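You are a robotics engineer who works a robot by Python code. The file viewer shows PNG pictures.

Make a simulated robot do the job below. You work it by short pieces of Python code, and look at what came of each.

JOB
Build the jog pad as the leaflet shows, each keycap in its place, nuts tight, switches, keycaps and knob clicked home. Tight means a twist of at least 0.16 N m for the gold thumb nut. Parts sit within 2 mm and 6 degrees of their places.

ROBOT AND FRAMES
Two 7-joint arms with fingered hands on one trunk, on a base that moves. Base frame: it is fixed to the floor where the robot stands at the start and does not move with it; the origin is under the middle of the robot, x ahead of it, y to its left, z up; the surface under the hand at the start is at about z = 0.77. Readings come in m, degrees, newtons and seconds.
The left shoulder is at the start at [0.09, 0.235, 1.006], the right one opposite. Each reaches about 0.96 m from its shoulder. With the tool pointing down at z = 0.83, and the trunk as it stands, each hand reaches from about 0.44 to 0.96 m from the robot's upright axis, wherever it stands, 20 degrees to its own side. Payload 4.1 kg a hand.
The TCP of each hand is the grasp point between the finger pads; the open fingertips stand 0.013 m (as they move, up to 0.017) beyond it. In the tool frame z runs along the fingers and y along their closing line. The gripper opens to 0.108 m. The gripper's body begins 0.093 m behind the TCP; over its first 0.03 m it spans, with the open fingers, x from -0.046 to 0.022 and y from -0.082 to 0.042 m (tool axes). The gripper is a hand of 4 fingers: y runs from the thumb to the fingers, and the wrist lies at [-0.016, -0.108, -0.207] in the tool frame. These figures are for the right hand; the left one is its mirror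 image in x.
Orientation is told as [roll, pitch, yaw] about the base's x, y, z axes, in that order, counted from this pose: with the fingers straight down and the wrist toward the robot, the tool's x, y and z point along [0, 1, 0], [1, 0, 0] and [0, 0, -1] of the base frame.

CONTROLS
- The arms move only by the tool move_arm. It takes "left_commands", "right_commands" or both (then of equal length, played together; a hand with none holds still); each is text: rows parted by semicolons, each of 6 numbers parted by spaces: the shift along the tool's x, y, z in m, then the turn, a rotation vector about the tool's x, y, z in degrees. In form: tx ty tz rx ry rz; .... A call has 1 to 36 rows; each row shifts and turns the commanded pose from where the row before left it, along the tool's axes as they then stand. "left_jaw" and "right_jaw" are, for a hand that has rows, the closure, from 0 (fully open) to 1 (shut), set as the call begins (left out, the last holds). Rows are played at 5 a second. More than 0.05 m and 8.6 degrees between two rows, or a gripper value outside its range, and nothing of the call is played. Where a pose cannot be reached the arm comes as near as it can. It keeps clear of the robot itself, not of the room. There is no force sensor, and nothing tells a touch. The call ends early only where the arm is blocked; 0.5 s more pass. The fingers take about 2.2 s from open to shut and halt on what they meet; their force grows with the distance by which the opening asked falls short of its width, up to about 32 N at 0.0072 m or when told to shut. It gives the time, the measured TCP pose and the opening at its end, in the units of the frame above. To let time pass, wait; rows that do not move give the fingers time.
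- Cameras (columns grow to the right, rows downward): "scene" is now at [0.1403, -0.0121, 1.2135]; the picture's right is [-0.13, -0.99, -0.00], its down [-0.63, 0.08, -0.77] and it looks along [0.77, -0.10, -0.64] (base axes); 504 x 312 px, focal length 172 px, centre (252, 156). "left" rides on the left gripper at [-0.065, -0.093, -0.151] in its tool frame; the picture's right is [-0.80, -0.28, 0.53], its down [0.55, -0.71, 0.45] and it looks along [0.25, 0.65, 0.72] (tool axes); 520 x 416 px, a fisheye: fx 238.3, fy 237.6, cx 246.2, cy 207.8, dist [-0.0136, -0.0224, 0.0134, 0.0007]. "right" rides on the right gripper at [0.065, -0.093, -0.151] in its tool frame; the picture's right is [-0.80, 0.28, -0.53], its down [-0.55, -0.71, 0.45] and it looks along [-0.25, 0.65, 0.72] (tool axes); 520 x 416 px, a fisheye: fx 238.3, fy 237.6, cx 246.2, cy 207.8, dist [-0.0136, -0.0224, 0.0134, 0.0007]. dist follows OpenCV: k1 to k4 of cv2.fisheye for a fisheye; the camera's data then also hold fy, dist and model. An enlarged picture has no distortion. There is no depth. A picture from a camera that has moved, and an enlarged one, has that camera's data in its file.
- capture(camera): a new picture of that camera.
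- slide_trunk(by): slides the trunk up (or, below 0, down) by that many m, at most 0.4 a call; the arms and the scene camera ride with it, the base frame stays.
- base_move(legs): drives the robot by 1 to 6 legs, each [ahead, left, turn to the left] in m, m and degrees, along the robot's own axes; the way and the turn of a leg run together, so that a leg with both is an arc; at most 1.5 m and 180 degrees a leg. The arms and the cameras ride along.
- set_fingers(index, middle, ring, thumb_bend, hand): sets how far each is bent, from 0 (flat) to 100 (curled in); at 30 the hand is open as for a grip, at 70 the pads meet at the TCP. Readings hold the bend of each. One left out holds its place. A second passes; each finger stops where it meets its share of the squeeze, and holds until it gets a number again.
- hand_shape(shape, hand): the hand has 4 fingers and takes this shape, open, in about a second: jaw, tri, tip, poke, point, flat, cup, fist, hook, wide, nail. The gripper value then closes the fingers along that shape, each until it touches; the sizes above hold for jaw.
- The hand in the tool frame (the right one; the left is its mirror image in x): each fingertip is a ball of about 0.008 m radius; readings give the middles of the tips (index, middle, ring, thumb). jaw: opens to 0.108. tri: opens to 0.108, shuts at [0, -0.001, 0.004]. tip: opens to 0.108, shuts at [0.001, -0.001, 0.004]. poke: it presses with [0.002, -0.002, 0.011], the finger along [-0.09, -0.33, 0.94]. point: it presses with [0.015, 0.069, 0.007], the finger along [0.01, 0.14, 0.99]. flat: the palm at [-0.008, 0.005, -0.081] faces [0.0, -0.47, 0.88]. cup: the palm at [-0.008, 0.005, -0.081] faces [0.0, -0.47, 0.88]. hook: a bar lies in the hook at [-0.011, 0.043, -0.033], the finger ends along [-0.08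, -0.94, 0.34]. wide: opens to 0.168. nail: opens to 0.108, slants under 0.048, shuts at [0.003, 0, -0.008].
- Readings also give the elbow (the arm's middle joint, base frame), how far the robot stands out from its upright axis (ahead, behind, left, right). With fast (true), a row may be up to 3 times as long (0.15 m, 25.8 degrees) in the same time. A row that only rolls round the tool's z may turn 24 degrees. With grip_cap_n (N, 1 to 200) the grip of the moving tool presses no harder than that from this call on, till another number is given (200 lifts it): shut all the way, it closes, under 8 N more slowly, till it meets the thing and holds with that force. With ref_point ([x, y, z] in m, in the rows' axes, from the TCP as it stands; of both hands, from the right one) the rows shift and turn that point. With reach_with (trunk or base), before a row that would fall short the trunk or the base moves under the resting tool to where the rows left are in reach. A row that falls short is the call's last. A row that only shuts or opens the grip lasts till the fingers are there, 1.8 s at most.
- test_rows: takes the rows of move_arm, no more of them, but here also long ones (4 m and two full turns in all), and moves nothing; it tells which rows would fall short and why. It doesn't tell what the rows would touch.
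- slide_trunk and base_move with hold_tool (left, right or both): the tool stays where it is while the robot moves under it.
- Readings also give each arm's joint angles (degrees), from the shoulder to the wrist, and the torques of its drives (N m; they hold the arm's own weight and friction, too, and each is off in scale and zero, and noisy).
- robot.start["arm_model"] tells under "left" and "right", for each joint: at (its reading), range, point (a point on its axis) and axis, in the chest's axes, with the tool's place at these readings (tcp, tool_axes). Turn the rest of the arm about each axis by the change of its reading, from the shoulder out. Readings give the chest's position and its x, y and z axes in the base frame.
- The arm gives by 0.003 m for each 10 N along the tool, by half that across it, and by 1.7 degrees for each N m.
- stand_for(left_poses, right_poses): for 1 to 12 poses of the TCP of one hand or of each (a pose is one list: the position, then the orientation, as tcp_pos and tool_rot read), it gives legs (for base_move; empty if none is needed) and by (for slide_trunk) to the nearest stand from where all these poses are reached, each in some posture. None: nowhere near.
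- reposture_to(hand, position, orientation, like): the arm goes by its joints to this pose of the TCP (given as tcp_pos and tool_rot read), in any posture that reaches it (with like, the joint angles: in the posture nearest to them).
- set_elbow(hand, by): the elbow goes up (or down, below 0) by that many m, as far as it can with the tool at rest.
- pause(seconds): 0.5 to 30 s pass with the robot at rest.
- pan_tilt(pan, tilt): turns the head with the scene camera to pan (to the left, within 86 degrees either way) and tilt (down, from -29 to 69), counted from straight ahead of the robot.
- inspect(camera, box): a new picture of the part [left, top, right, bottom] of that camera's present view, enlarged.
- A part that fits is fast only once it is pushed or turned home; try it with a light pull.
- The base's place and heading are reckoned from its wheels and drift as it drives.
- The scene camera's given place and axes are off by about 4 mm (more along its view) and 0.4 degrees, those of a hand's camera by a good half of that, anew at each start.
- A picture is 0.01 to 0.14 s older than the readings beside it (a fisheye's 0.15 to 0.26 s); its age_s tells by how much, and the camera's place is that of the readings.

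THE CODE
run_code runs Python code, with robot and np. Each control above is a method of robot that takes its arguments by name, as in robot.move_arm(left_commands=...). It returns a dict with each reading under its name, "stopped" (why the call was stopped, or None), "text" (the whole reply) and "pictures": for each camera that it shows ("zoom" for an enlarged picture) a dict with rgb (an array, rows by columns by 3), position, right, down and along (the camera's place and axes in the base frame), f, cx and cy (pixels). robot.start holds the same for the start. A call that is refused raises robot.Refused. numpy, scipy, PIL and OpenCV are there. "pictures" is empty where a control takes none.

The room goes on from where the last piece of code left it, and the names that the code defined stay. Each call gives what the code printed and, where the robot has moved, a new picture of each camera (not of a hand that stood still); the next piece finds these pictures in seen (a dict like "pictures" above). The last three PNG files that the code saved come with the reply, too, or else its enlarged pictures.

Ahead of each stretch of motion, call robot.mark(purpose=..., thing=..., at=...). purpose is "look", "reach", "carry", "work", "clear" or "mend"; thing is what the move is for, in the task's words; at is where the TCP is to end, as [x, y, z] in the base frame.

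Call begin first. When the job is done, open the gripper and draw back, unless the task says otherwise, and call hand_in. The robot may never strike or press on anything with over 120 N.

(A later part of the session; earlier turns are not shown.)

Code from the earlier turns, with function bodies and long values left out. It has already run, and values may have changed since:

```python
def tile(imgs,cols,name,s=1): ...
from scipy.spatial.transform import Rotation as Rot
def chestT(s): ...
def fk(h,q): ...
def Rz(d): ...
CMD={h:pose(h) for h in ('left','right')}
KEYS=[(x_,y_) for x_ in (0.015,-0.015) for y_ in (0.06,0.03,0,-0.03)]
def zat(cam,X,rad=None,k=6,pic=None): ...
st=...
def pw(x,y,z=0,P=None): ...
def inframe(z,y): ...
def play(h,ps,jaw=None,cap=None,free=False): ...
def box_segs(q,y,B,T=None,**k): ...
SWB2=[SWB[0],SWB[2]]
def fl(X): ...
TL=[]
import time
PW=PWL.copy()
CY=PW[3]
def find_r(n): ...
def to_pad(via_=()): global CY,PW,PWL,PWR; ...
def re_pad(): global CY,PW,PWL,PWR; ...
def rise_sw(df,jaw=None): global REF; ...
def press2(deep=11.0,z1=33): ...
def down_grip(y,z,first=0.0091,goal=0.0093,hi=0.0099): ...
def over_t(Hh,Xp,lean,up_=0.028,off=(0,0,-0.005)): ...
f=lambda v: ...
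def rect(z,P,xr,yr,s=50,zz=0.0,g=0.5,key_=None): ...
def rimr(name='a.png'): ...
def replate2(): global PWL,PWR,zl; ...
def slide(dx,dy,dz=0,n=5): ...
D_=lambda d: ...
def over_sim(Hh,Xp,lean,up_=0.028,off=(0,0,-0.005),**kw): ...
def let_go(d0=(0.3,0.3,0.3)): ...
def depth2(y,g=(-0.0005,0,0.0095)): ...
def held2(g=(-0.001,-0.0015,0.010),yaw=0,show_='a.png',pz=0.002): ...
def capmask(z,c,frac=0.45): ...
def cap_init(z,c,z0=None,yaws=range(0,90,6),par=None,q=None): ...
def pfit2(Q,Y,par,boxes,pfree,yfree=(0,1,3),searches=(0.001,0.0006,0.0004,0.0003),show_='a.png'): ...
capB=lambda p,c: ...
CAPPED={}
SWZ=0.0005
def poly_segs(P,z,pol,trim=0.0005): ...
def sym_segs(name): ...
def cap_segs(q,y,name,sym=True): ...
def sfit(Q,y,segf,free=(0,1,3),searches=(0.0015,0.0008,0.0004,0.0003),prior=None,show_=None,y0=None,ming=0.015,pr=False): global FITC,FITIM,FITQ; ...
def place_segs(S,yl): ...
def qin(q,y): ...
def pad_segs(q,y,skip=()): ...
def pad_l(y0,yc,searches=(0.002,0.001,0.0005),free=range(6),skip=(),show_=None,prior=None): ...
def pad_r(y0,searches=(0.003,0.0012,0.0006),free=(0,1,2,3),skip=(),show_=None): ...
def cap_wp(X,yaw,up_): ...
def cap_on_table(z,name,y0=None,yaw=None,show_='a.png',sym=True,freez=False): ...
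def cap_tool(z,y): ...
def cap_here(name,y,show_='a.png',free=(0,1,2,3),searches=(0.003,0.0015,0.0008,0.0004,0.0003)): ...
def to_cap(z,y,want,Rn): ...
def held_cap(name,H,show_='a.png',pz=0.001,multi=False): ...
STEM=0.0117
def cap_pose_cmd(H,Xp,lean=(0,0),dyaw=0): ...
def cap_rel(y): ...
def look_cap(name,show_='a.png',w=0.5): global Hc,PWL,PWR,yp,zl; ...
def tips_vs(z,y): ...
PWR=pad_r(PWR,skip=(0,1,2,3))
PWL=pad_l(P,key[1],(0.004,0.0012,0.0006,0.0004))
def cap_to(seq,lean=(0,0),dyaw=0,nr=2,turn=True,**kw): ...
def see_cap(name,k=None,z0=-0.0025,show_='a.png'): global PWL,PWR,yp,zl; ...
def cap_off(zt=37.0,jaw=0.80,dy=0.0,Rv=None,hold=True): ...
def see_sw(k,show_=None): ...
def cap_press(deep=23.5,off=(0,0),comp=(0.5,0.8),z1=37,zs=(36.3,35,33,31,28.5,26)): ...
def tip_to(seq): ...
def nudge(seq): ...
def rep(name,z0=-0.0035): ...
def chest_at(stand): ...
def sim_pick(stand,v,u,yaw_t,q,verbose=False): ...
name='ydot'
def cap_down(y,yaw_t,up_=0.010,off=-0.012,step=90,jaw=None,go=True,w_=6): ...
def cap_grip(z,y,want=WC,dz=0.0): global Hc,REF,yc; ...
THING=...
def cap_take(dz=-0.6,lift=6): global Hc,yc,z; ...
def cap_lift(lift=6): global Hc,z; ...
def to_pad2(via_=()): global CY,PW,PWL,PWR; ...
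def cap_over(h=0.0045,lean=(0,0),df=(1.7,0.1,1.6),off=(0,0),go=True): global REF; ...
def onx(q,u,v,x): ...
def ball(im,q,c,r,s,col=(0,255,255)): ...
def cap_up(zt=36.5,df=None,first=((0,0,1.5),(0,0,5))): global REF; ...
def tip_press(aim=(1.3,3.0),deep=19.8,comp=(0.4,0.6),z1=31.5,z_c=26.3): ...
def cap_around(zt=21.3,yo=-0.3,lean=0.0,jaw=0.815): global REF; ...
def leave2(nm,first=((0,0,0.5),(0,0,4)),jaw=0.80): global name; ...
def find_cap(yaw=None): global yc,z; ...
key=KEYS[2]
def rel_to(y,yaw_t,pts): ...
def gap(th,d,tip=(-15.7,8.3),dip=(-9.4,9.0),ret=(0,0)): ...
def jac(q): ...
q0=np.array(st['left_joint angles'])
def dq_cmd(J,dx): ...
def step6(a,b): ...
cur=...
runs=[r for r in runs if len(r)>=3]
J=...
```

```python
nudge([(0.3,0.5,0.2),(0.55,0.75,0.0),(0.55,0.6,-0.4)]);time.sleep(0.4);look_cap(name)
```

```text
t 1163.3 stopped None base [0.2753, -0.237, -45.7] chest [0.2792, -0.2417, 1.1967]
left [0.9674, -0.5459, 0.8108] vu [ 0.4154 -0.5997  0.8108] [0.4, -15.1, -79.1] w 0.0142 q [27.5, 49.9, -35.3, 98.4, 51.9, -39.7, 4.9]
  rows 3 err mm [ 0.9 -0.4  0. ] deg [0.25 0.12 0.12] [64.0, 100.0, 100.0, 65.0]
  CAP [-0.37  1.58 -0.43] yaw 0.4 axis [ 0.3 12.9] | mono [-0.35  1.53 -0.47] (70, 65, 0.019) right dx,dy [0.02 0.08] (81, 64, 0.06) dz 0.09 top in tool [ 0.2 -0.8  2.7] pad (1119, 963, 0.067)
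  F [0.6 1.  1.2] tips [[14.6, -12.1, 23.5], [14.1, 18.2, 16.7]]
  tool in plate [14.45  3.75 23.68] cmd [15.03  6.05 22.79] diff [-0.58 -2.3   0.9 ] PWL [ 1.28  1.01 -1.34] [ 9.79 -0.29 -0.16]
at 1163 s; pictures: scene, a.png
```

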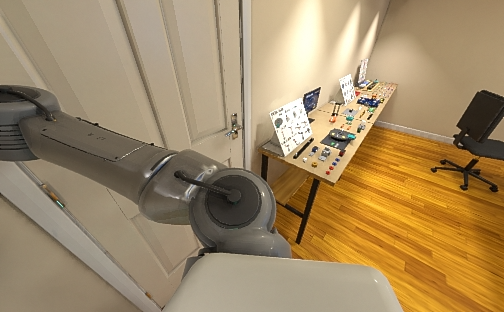

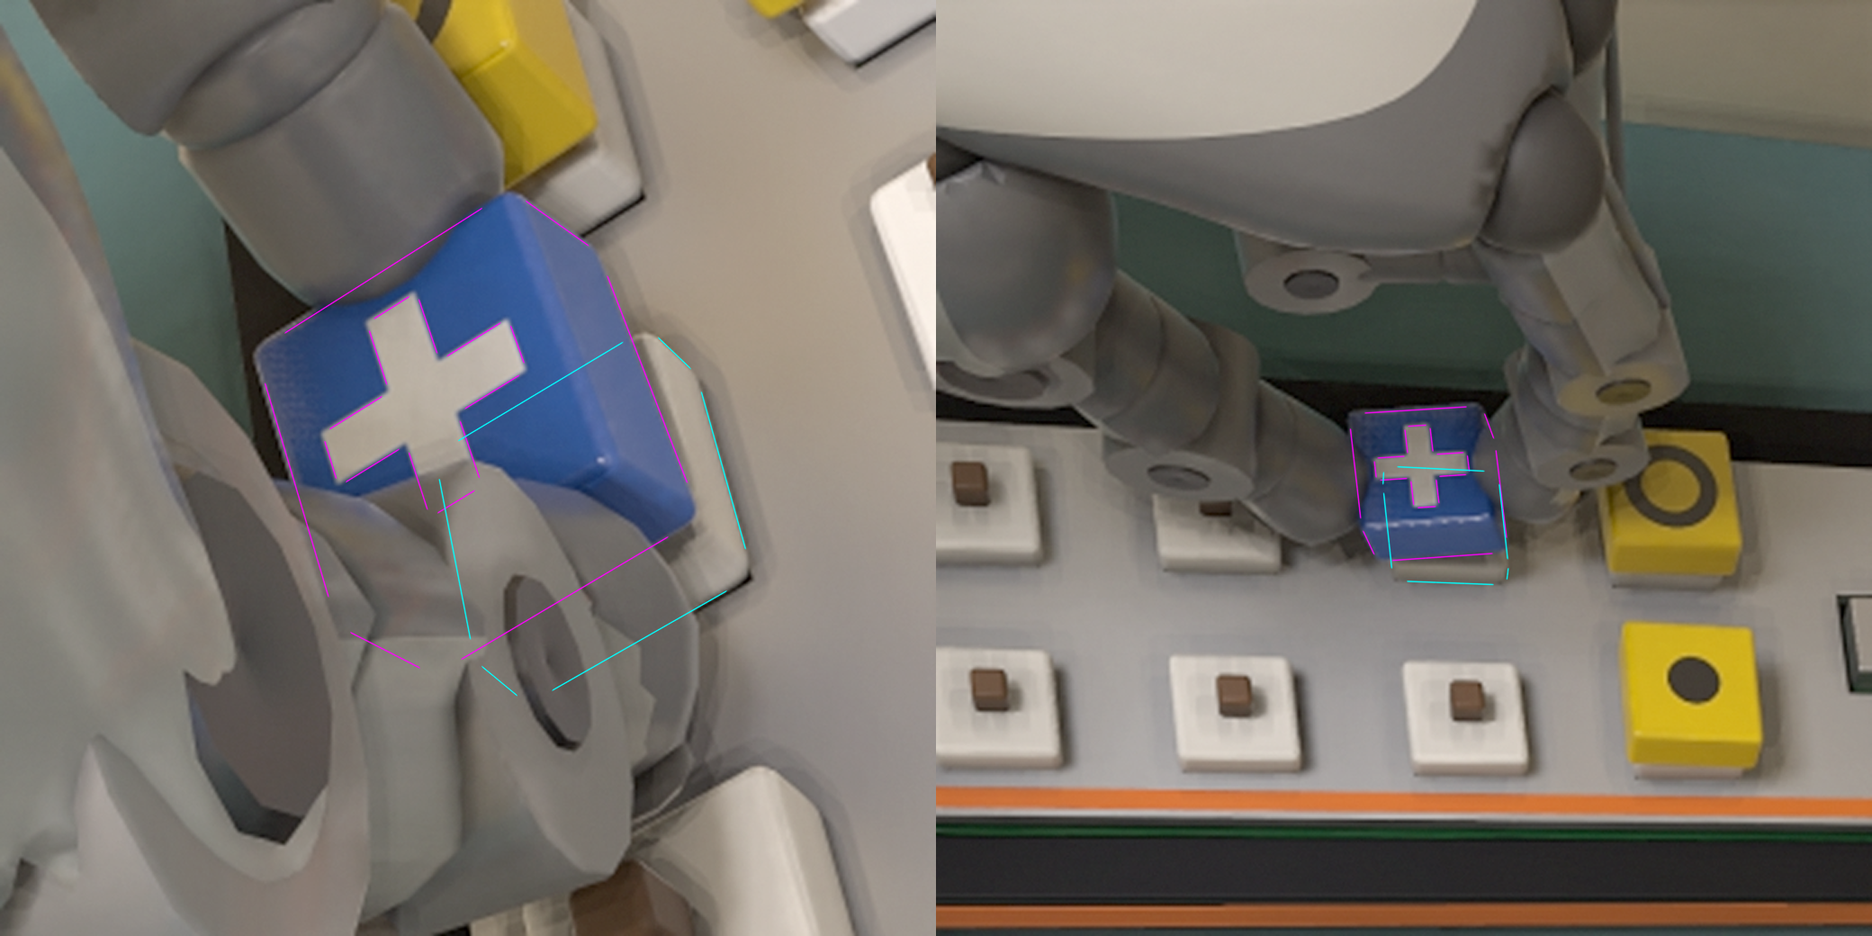

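```python
nudge([(0.1,-0.4,-0.2),(0.15,-0.8,-0.4),(0.2,-1.2,-0.6),(0.2,-1.55,-0.8),(0.2,-1.7,-1.1)]);time.sleep(0.4);look_cap(name)
```

```text
t 1164.8 stopped None base [0.2753, -0.237, -45.7] chest [0.2787, -0.2415, 1.1967]
left [0.9686, -0.5477, 0.8097] vu [ 0.4163 -0.6017  0.8097] [0.4, -15.1, -79.1] w 0.0129 q [27.8, 49.7, -35.4, 97.9, 52.0, -39.7, 4.8]
  rows 5 err mm [ 1.6 -0.6  0. ] deg [0.25 0.12 0.12] [64.0, 100.0, 100.0, 66.0]
  CAP [-0.05 -0.49 -0.91] yaw -0.1 axis [ 1.  10.9] | mono [-0.03 -0.53 -0.96] (68, 66, 0.018) right dx,dy [0.03 0.08] (80, 65, 0.063) dz 0.09 top in tool [ 0.4 -0.1  2.6] pad (1131, 954, 0.064)
  F [-0.5 -1.5 -1.2] tips [[14.9, -13.9, 22.8], [14.1, 14.5, 16.5]]
  tool in plate [14.75  1.95 22.99] cmd [15.23  4.35 21.69] diff [-0.48 -2.41  1.3 ] PWL [ 1.57  1.65 -0.8 ] [ 9.89 -0.22 -0.17]
at 1165 s; pictures: scene, a.png
```

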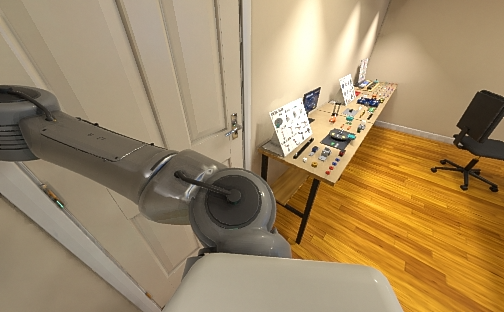

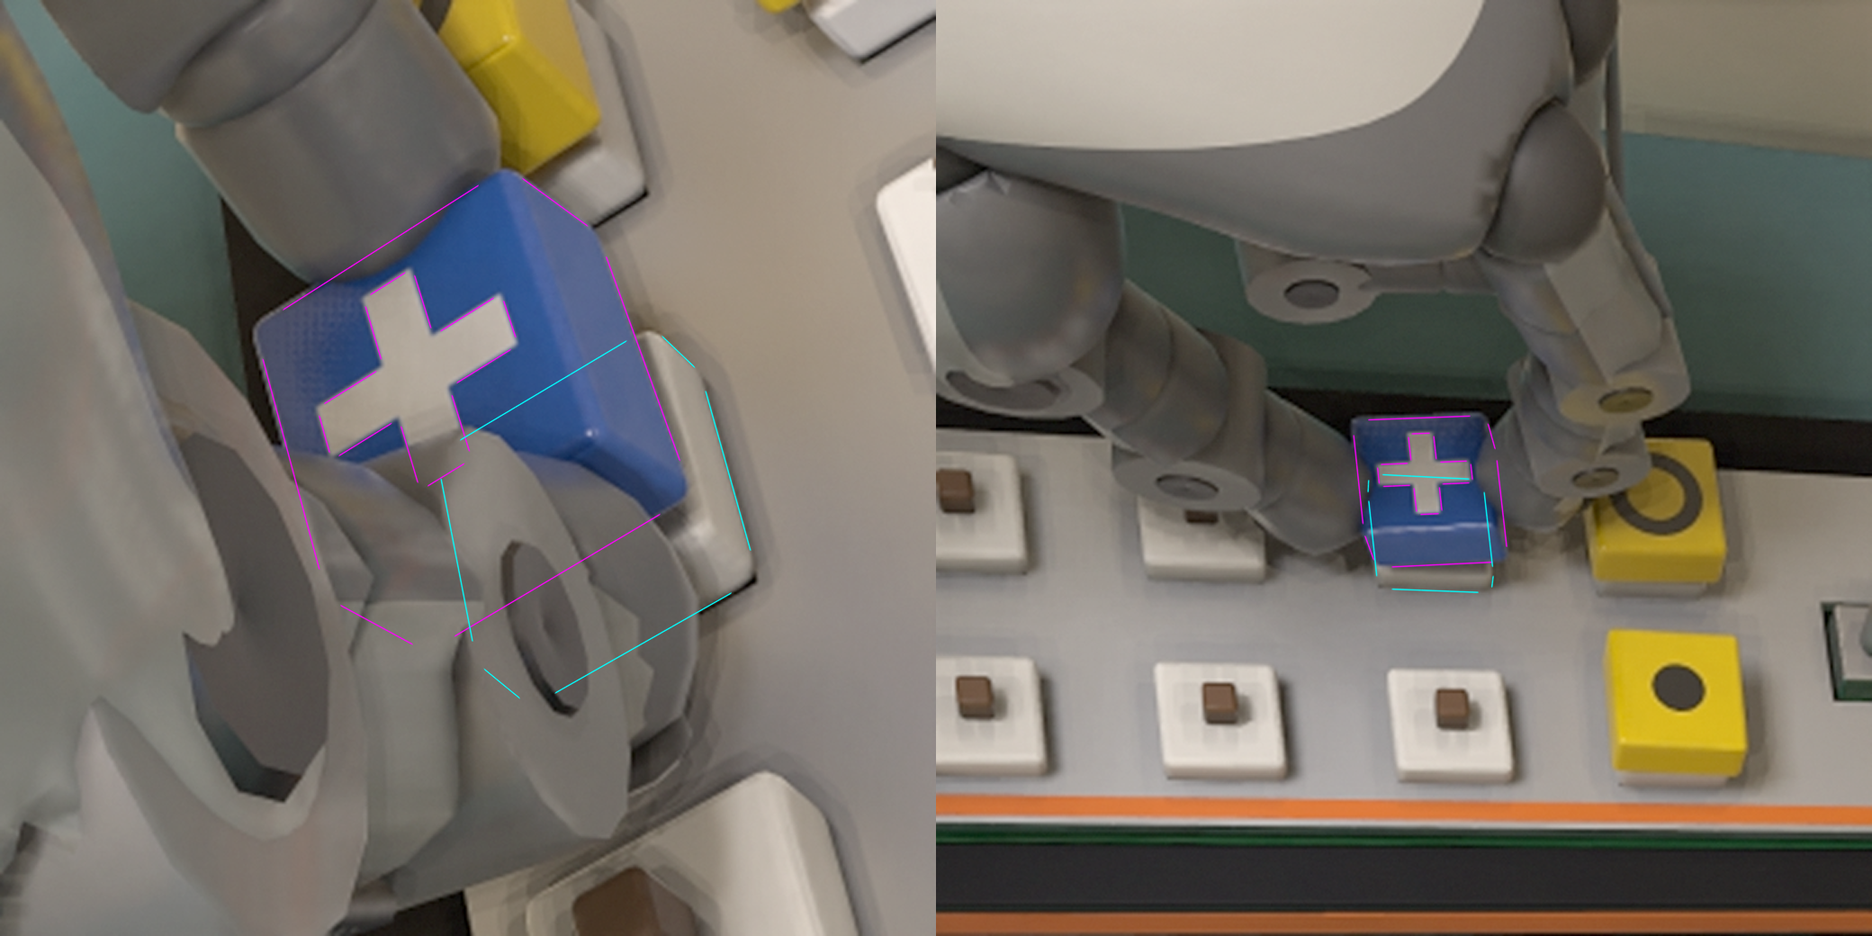

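```python
nudge([(0,0.2,-0.4),(0,0.4,-0.8)]);time.sleep(0.4);look_cap(name)
```

```text
t 1165.8 stopped None base [0.2753, -0.237, -45.7] chest [0.2789, -0.2416, 1.1967]
left [0.9685, -0.5478, 0.8092] vu [ 0.4162 -0.6018  0.8092] [0.4, -15.1, -79.1] w 0.0133 q [27.7, 49.7, -35.4, 97.9, 52.0, -39.7, 4.8]
  rows 2 err mm [ 1.5 -1.1  0.3] deg [0.25 0.12 0.12] [64.0, 100.0, 100.0, 66.0]
  CAP [-0.08 -0.43 -1.02] yaw -0.3 axis [ 0.4 10.6] | mono [-0.04 -0.51 -1.1 ] (69, 65, 0.018) right dx,dy [0.05 0.14] (80, 64, 0.061) dz 0.15 top in tool [0.5 0.  2.4] pad (1123, 973, 0.067)
  F [-0.3 -0.2  1.7] tips [[14.7, -13.8, 22.6], [13.9, 14.6, 16.2]]
  tool in plate [14.51  2.02 22.7 ] cmd [15.23  4.75 20.89] diff [-0.72 -2.73  1.82] PWL [ 1.04  0.4  -1.25] [ 9.87 -0.17 -0.17]
at 1166 s; pictures: scene, a.png
```

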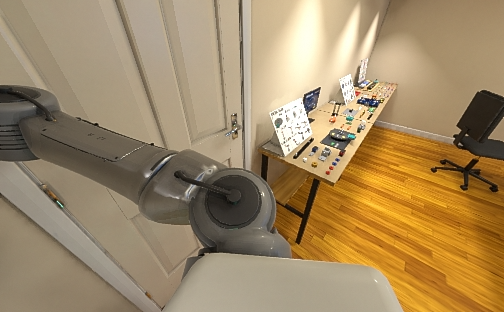

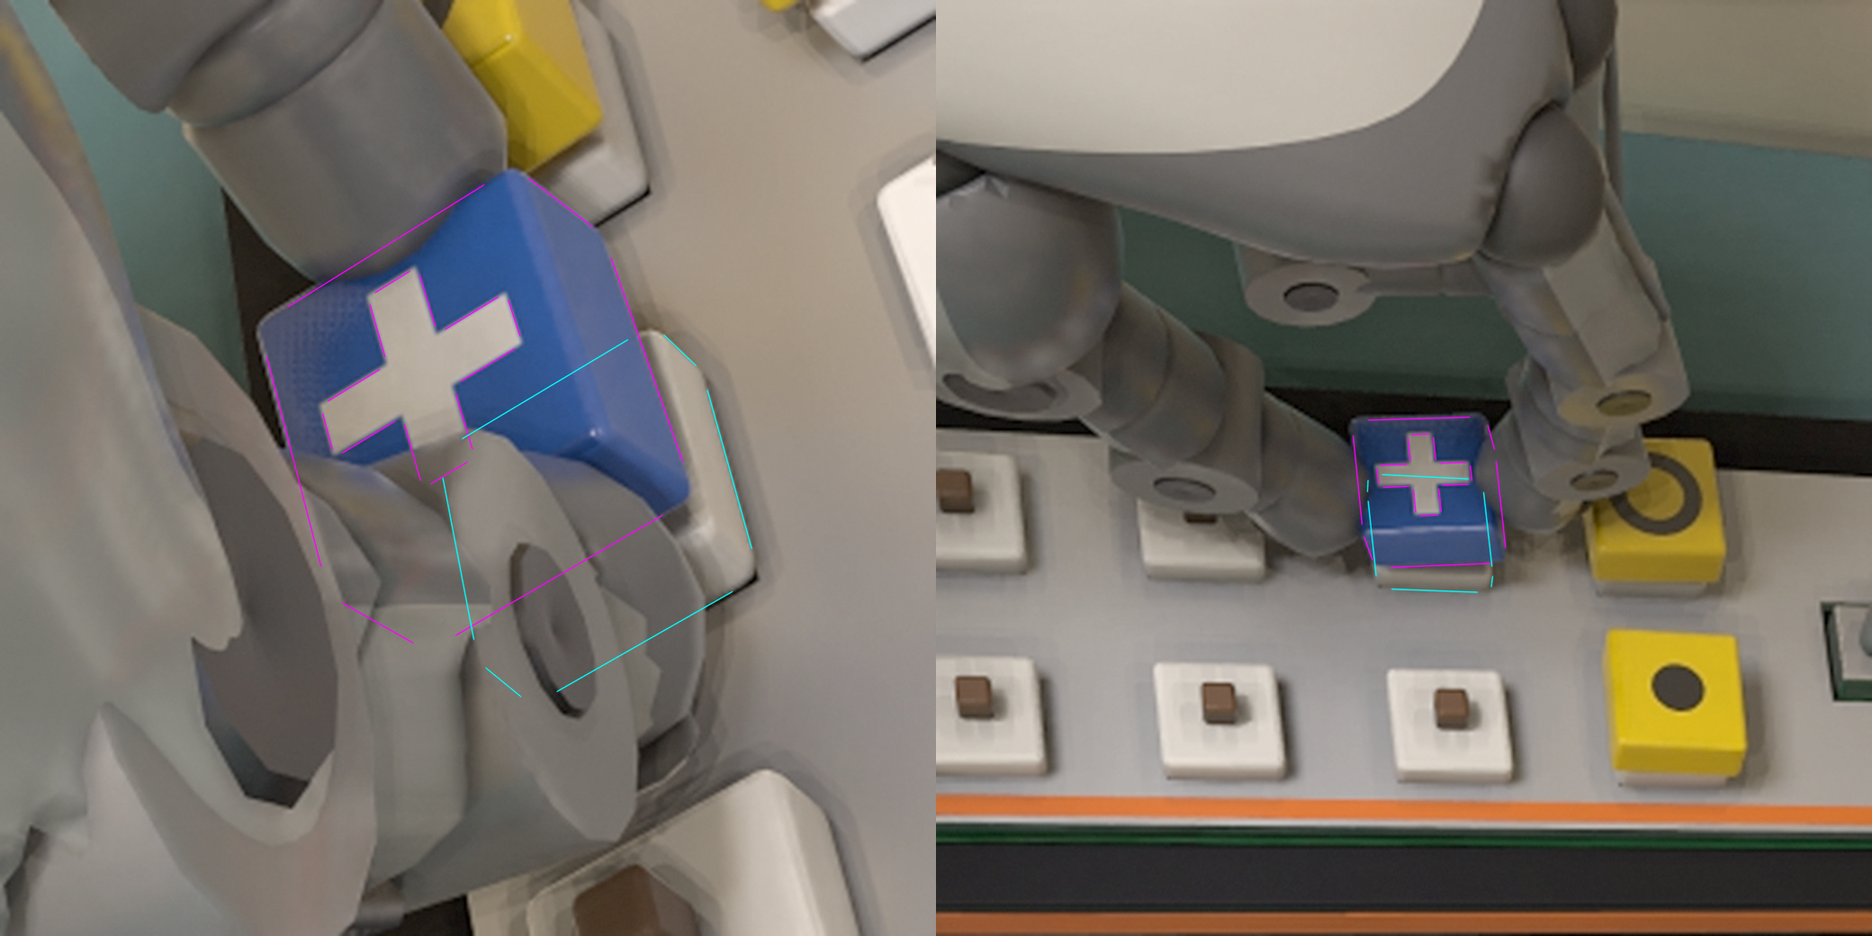

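```python
robot.mark(purpose='clear',thing=THING[name],at=fl(CMD['left'][0]))
p0,R0=CMD['left'];play('left',[(p0+Rz(CY)@np.array(d)/1000,R0) for d in ((0,0.3,0.5),(0,0.7,0.9),(0,0.9,1.1))],jaw=0.835,cap=5);rep(name,-0.0025)
```

```text
t 1167.3 stopped None base [0.2753, -0.237, -45.7] chest [0.2792, -0.2418, 1.1967]
left [0.968, -0.5471, 0.8098] vu [ 0.4158 -0.601   0.8098] [0.4, -15.1, -79.1] w 0.0167 q [27.6, 49.8, -35.3, 98.1, 51.9, -39.7, 4.9]
  rows 3 err mm [ 1.2 -1.3 -0.2] deg [0.25 0.12 0.12] [61.0, 99.0, 100.0, 64.0]
  cap 2 [-0.09  0.01 -2.05] yaw -1.7 axis [0.9 4. ] (177, 161, 0.036)
  tool in plate [14.31  2.65 22.88] cmd [15.23  5.65 21.99] diff [-0.92 -3.    0.9 ] PWL [ 1.94  1.69 -0.97] [ 9.92 -0.23 -0.11]
  tips [[0.3, -15.6, 22.7], [-0.6, 18.7, 15.7]] F [ 0.3  0.2 -0. ]
at 1167 s; pictures: scene, left, a.png
```

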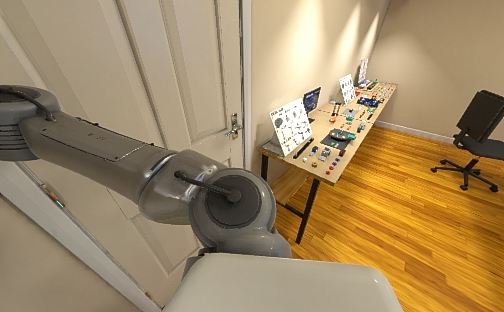

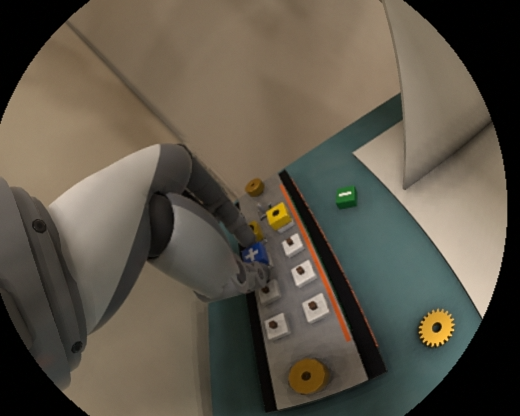

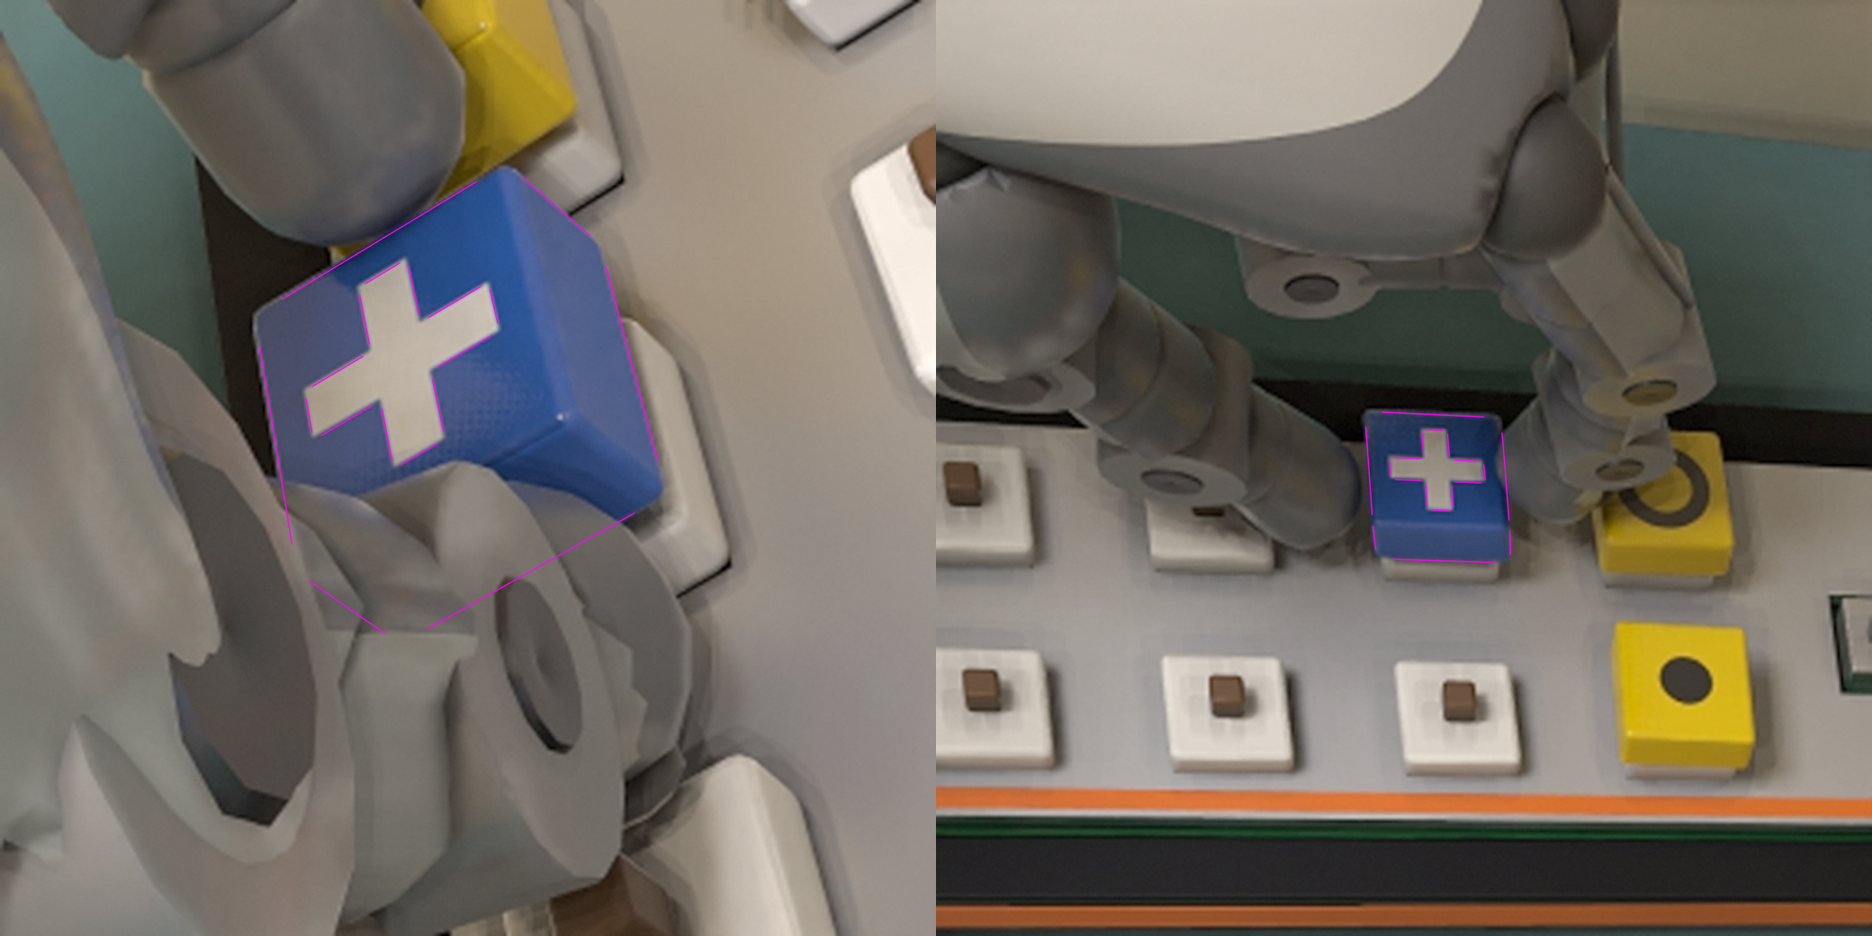

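```python
cap_up(df=np.array([-0.5,-1.0,0.6]))
```

```text
t 1169.0 stopped None base [0.2753, -0.237, -45.7] chest [0.2793, -0.242, 1.1967]
left [0.9704, -0.544, 0.8229] vu [ 0.4186 -0.5982  0.8229] [-0.3, 0.1, -80.0] w 0.0153 q [38.0, 51.0, -40.6, 95.2, 59.0, -56.3, 6.3]
  rows 6 err mm [ 1. -2. -1.] deg [0.05 0.31 0.11] [62.0, 93.0, 95.0, 64.0]
t 1170.1 stopped None base [0.2753, -0.237, -45.7] chest [0.2793, -0.242, 1.1967]
left [0.9704, -0.5441, 0.8226] vu [ 0.4186 -0.5983  0.8226] [-0.3, 0.1, -79.9] w 0.0 q [38.0, 50.9, -40.6, 95.1, 58.9, -56.3, 6.3]
   [69.0, 93.0, 95.0, 70.0] [[-0.0018, 0.0059, 0.0054], [0.0092, -0.0036, -0.0511], [0.027, -0.0078, -0.0601], [-0.0011, -0.0063, 0.0033]]
  cap 2 [-0.14  0.36 -2.46] yaw -2.7 axis [0.7 0.2] (115, 109, 0.029)
  tool in plate [17.21  5.71 36.49] cmd [18.5  9.  35.9] diff [-1.29 -3.29  0.59] PWL [ 2.17  1.36 -0.8 ] [ 9.86 -0.17 -0.12]
  tips [[0.4, -0.2, 31.1], [1.1, 12.0, 33.2]] F [0. 0. 0.]
at 1170 s; pictures: scene, left, a.png
```

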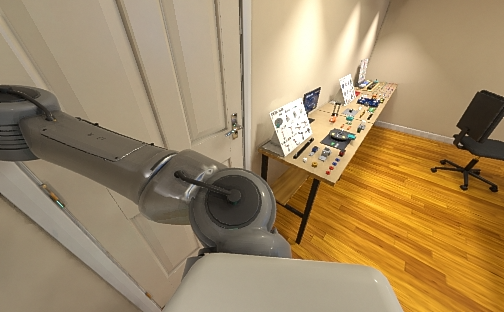

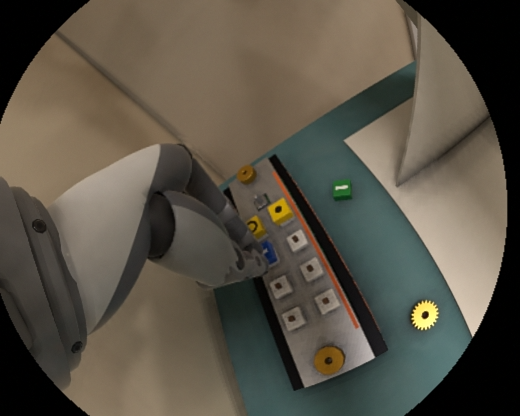

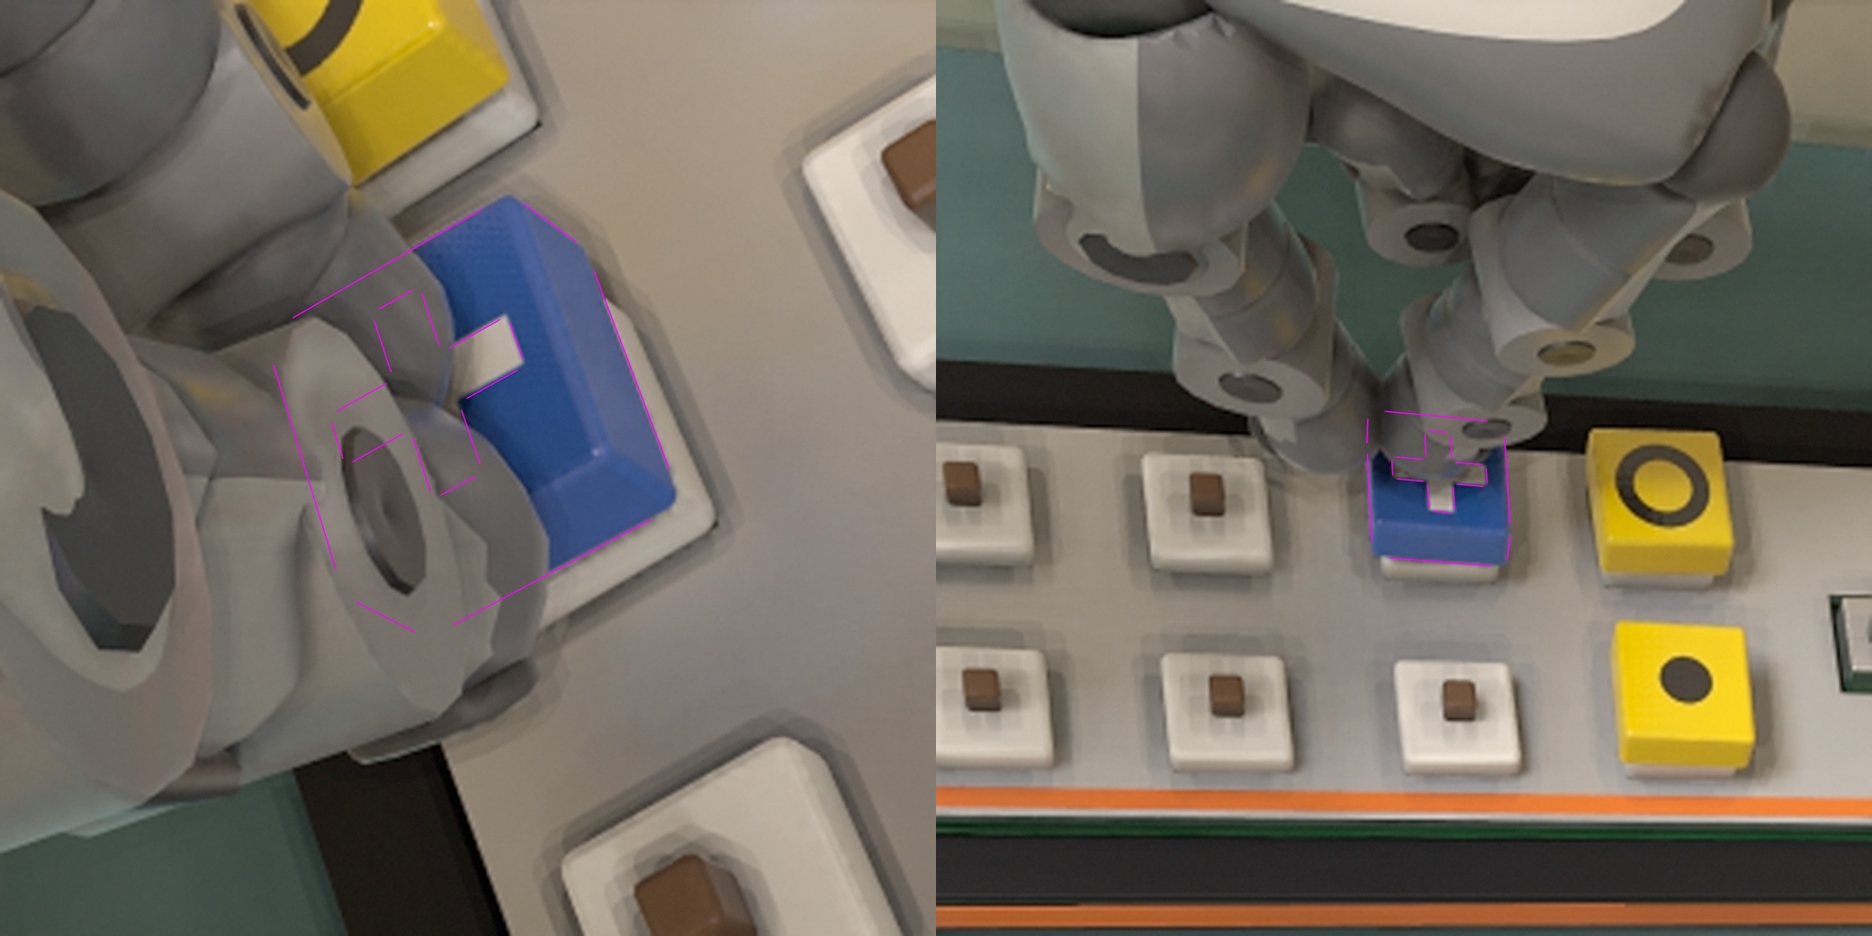

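```python
tip_press(aim=(1.3,2.4));rep(name)
```

```text
t 1173.0 stopped None base [0.2753, -0.237, -45.7] chest [0.2793, -0.242, 1.1967]
left [0.9714, -0.5397, 0.8244] vu [ 0.4201 -0.5941  0.8244] [-0.3, 0.1, -79.9] w 0.0 q [37.8, 51.3, -40.4, 95.5, 59.1, -56.3, 6.2]
  rows 12 err mm [ 1.5 -0.5  0.1] deg [0.05 0.31 0.21] [69.0, 100.0, 100.0, 70.0]
  cap 2 [-0.13  0.34 -2.36] yaw -2.3 axis [0.6 0.5] (138, 120, 0.039)
  tool in plate [18.67  8.72 37.52] cmd [19.4 11.6 36.3] diff [-0.73 -2.88  1.22] PWL [ 0.14  1.67 -0.41] [ 9.86 -0.13 -0.16]
  tips [[1.3, 4.9, 32.9], [1.5, 13.5, 35.0]] F [ 0.4 -0.6 -0.2]
at 1178 s; pictures: scene, left, a.png
```

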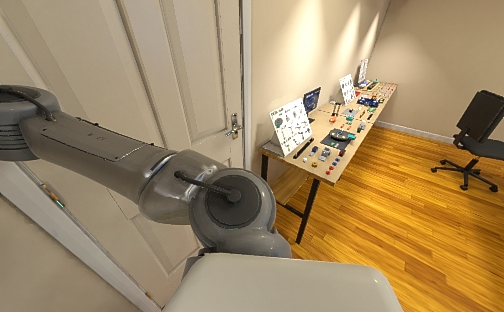

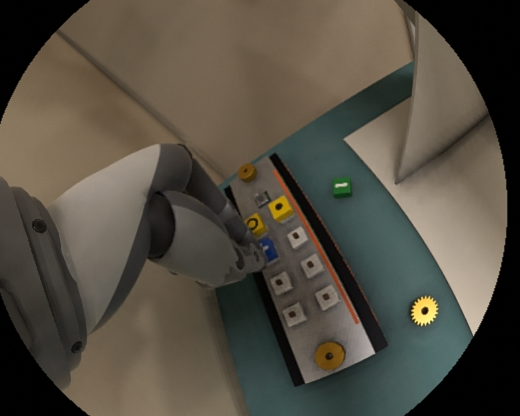

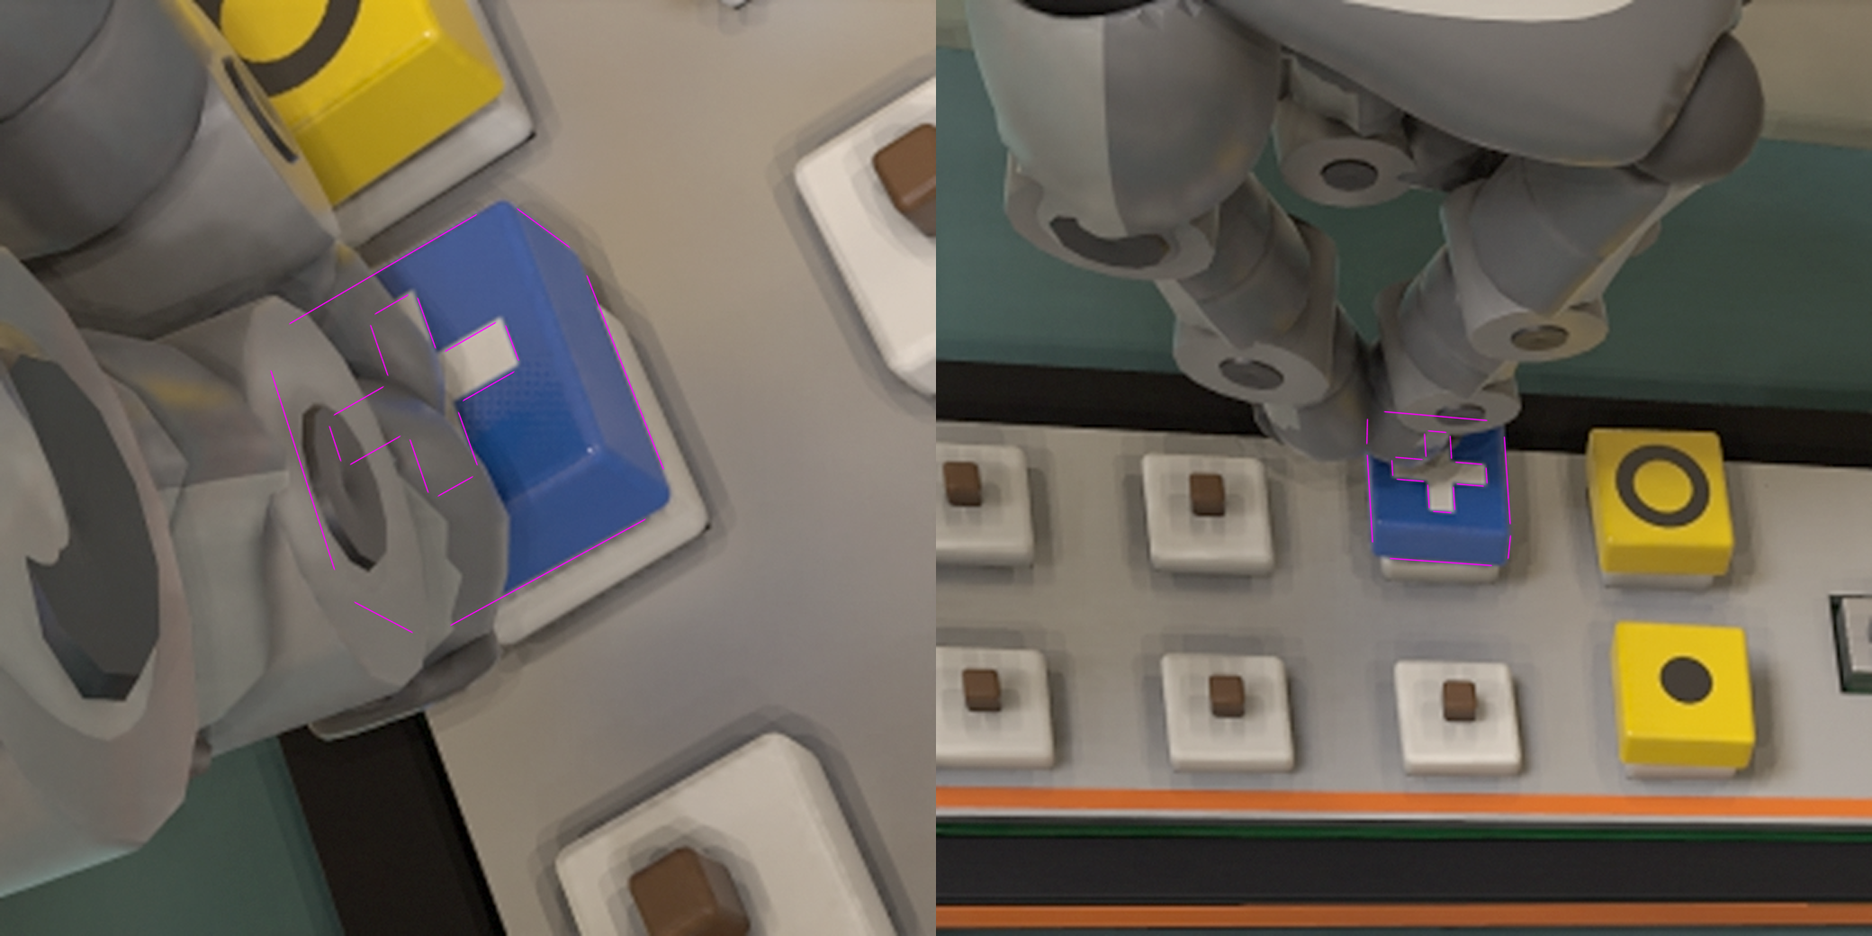

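```python
tip_press(aim=(1.3,3.2),deep=18.6);rep(name)
```

```text
t 1183.3 stopped None base [0.2753, -0.237, -45.7] chest [0.2793, -0.242, 1.1967]
left [0.9724, -0.5409, 0.8232] vu [ 0.4209 -0.5954  0.8232] [-0.3, 0.1, -79.9] w 0.0 q [37.8, 51.0, -40.4, 95.0, 59.1, -56.2, 5.9]
  rows 12 err mm [2.2 0.  0.3] deg [0.05 0.31 0.21] [69.0, 100.0, 100.0, 71.0]
  cap 2 [-0.09  0.13 -3.67] yaw -2.1 axis [ 0.5 -0. ] (136, 123, 0.026)
  tool in plate [19.31  7.3  35.67] cmd [19.4  9.9 34.9] diff [-0.09 -2.6   0.77] PWL [ 1.05  2.29 -0.48] [ 9.85 -0.15 -0.16]
  tips [[1.9, 3.5, 31.1], [2.2, 12.1, 33.1]] F [-0.2 -0.7 -0.8]
at 1189 s; pictures: scene, a.png
```

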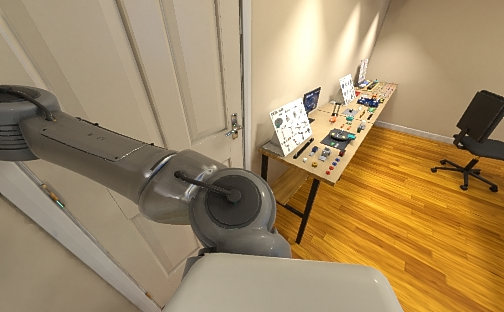

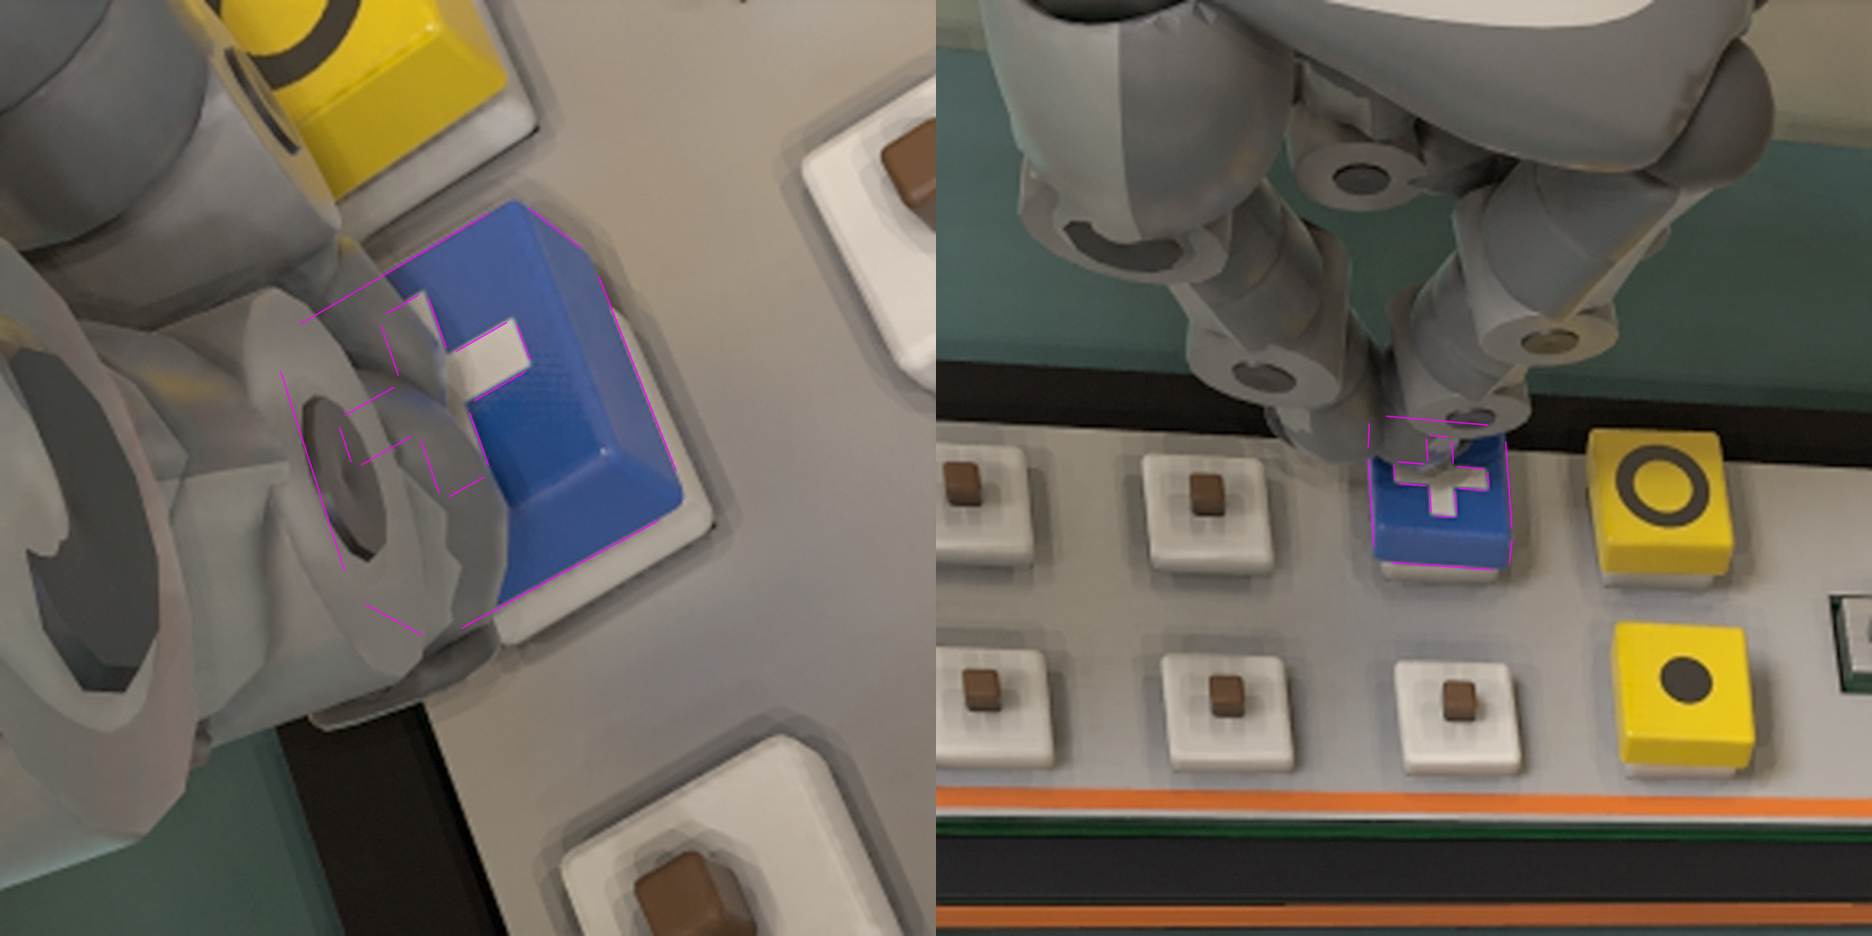

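```python
def centred(ks,zc=STEM-0.004,show_=None):
    ims=[]
    for k in ks:
        kk=KEYS[k];o=[]
        P=pad_l(np.r_[PWL[:4],0,0],kk[1],(0.002,0.001,0.0005,0.0004),skip=(k,)) if abs(kk[1]-key[1])>0.02 else PWL
        for q in (inframe(zat('left',pw(*kk,0.010,P),k=9),P),inframe(zat('right',pw(*kk,0.010,PWR),k=12),PWR)):
            sf=(lambda q,y:cap_segs(q,y,CAPPED[k])) if k in CAPPED else (lambda q,y:box_segs(q,y,SWB2,hide={}))
            y=sfit([q],[*kk,zc if k in CAPPED else SWZ,0,0,0],sf,free=(0,1,3),searches=(0.0008,0.0005,0.0003),show_='keep');ims.append(FITIM[0][250:800,250:800])
            o.append('%s yaw %.1f %s'%(np.round((y[:2]-kk)*1000,2),y[3],FITQ[:2]))
        print(k,CAPPED.get(k,'switch'),' | '.join(o))
    if show_: tile(ims,4,show_,0.7)
CAPPED[2]='bluep';centred([2,3,7,6,1,5,0,4],show_='a.png')
```

```text
2 bluep [ 0.05 -0.07] yaw -2.0 (58, 56) | [0.15 0.09] yaw -2.1 (72, 63)
3 yring [ 0.01 -0.1 ] yaw 1.3 (73, 71) | [0.2  0.16] yaw 1.3 (96, 93)
7 ydot [-0.03 -0.06] yaw -1.6 (80, 80) | [0.17 0.1 ] yaw -1.8 (80, 75)
6 switch [-0.   -0.08] yaw 0.1 (64, 64) | [0.05 0.09] yaw -0.6 (53, 42)
1 switch [-0.    0.02] yaw 0.0 (64, 62) | [0.13 0.11] yaw 0.1 (64, 58)
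5 switch [ 0.01 -0.01] yaw 0.1 (64, 64) | [0.18 0.11] yaw 0.1 (64, 47)
0 switch [-0.04  0.21] yaw 0.1 (64, 61) | [0.09 0.29] yaw 0.1 (64, 55)
4 switch [0.01 0.06] yaw -0.2 (64, 63) | [0.13 0.09] yaw 0.1 (64, 48)
at 1200 s; pictures: a.png
```

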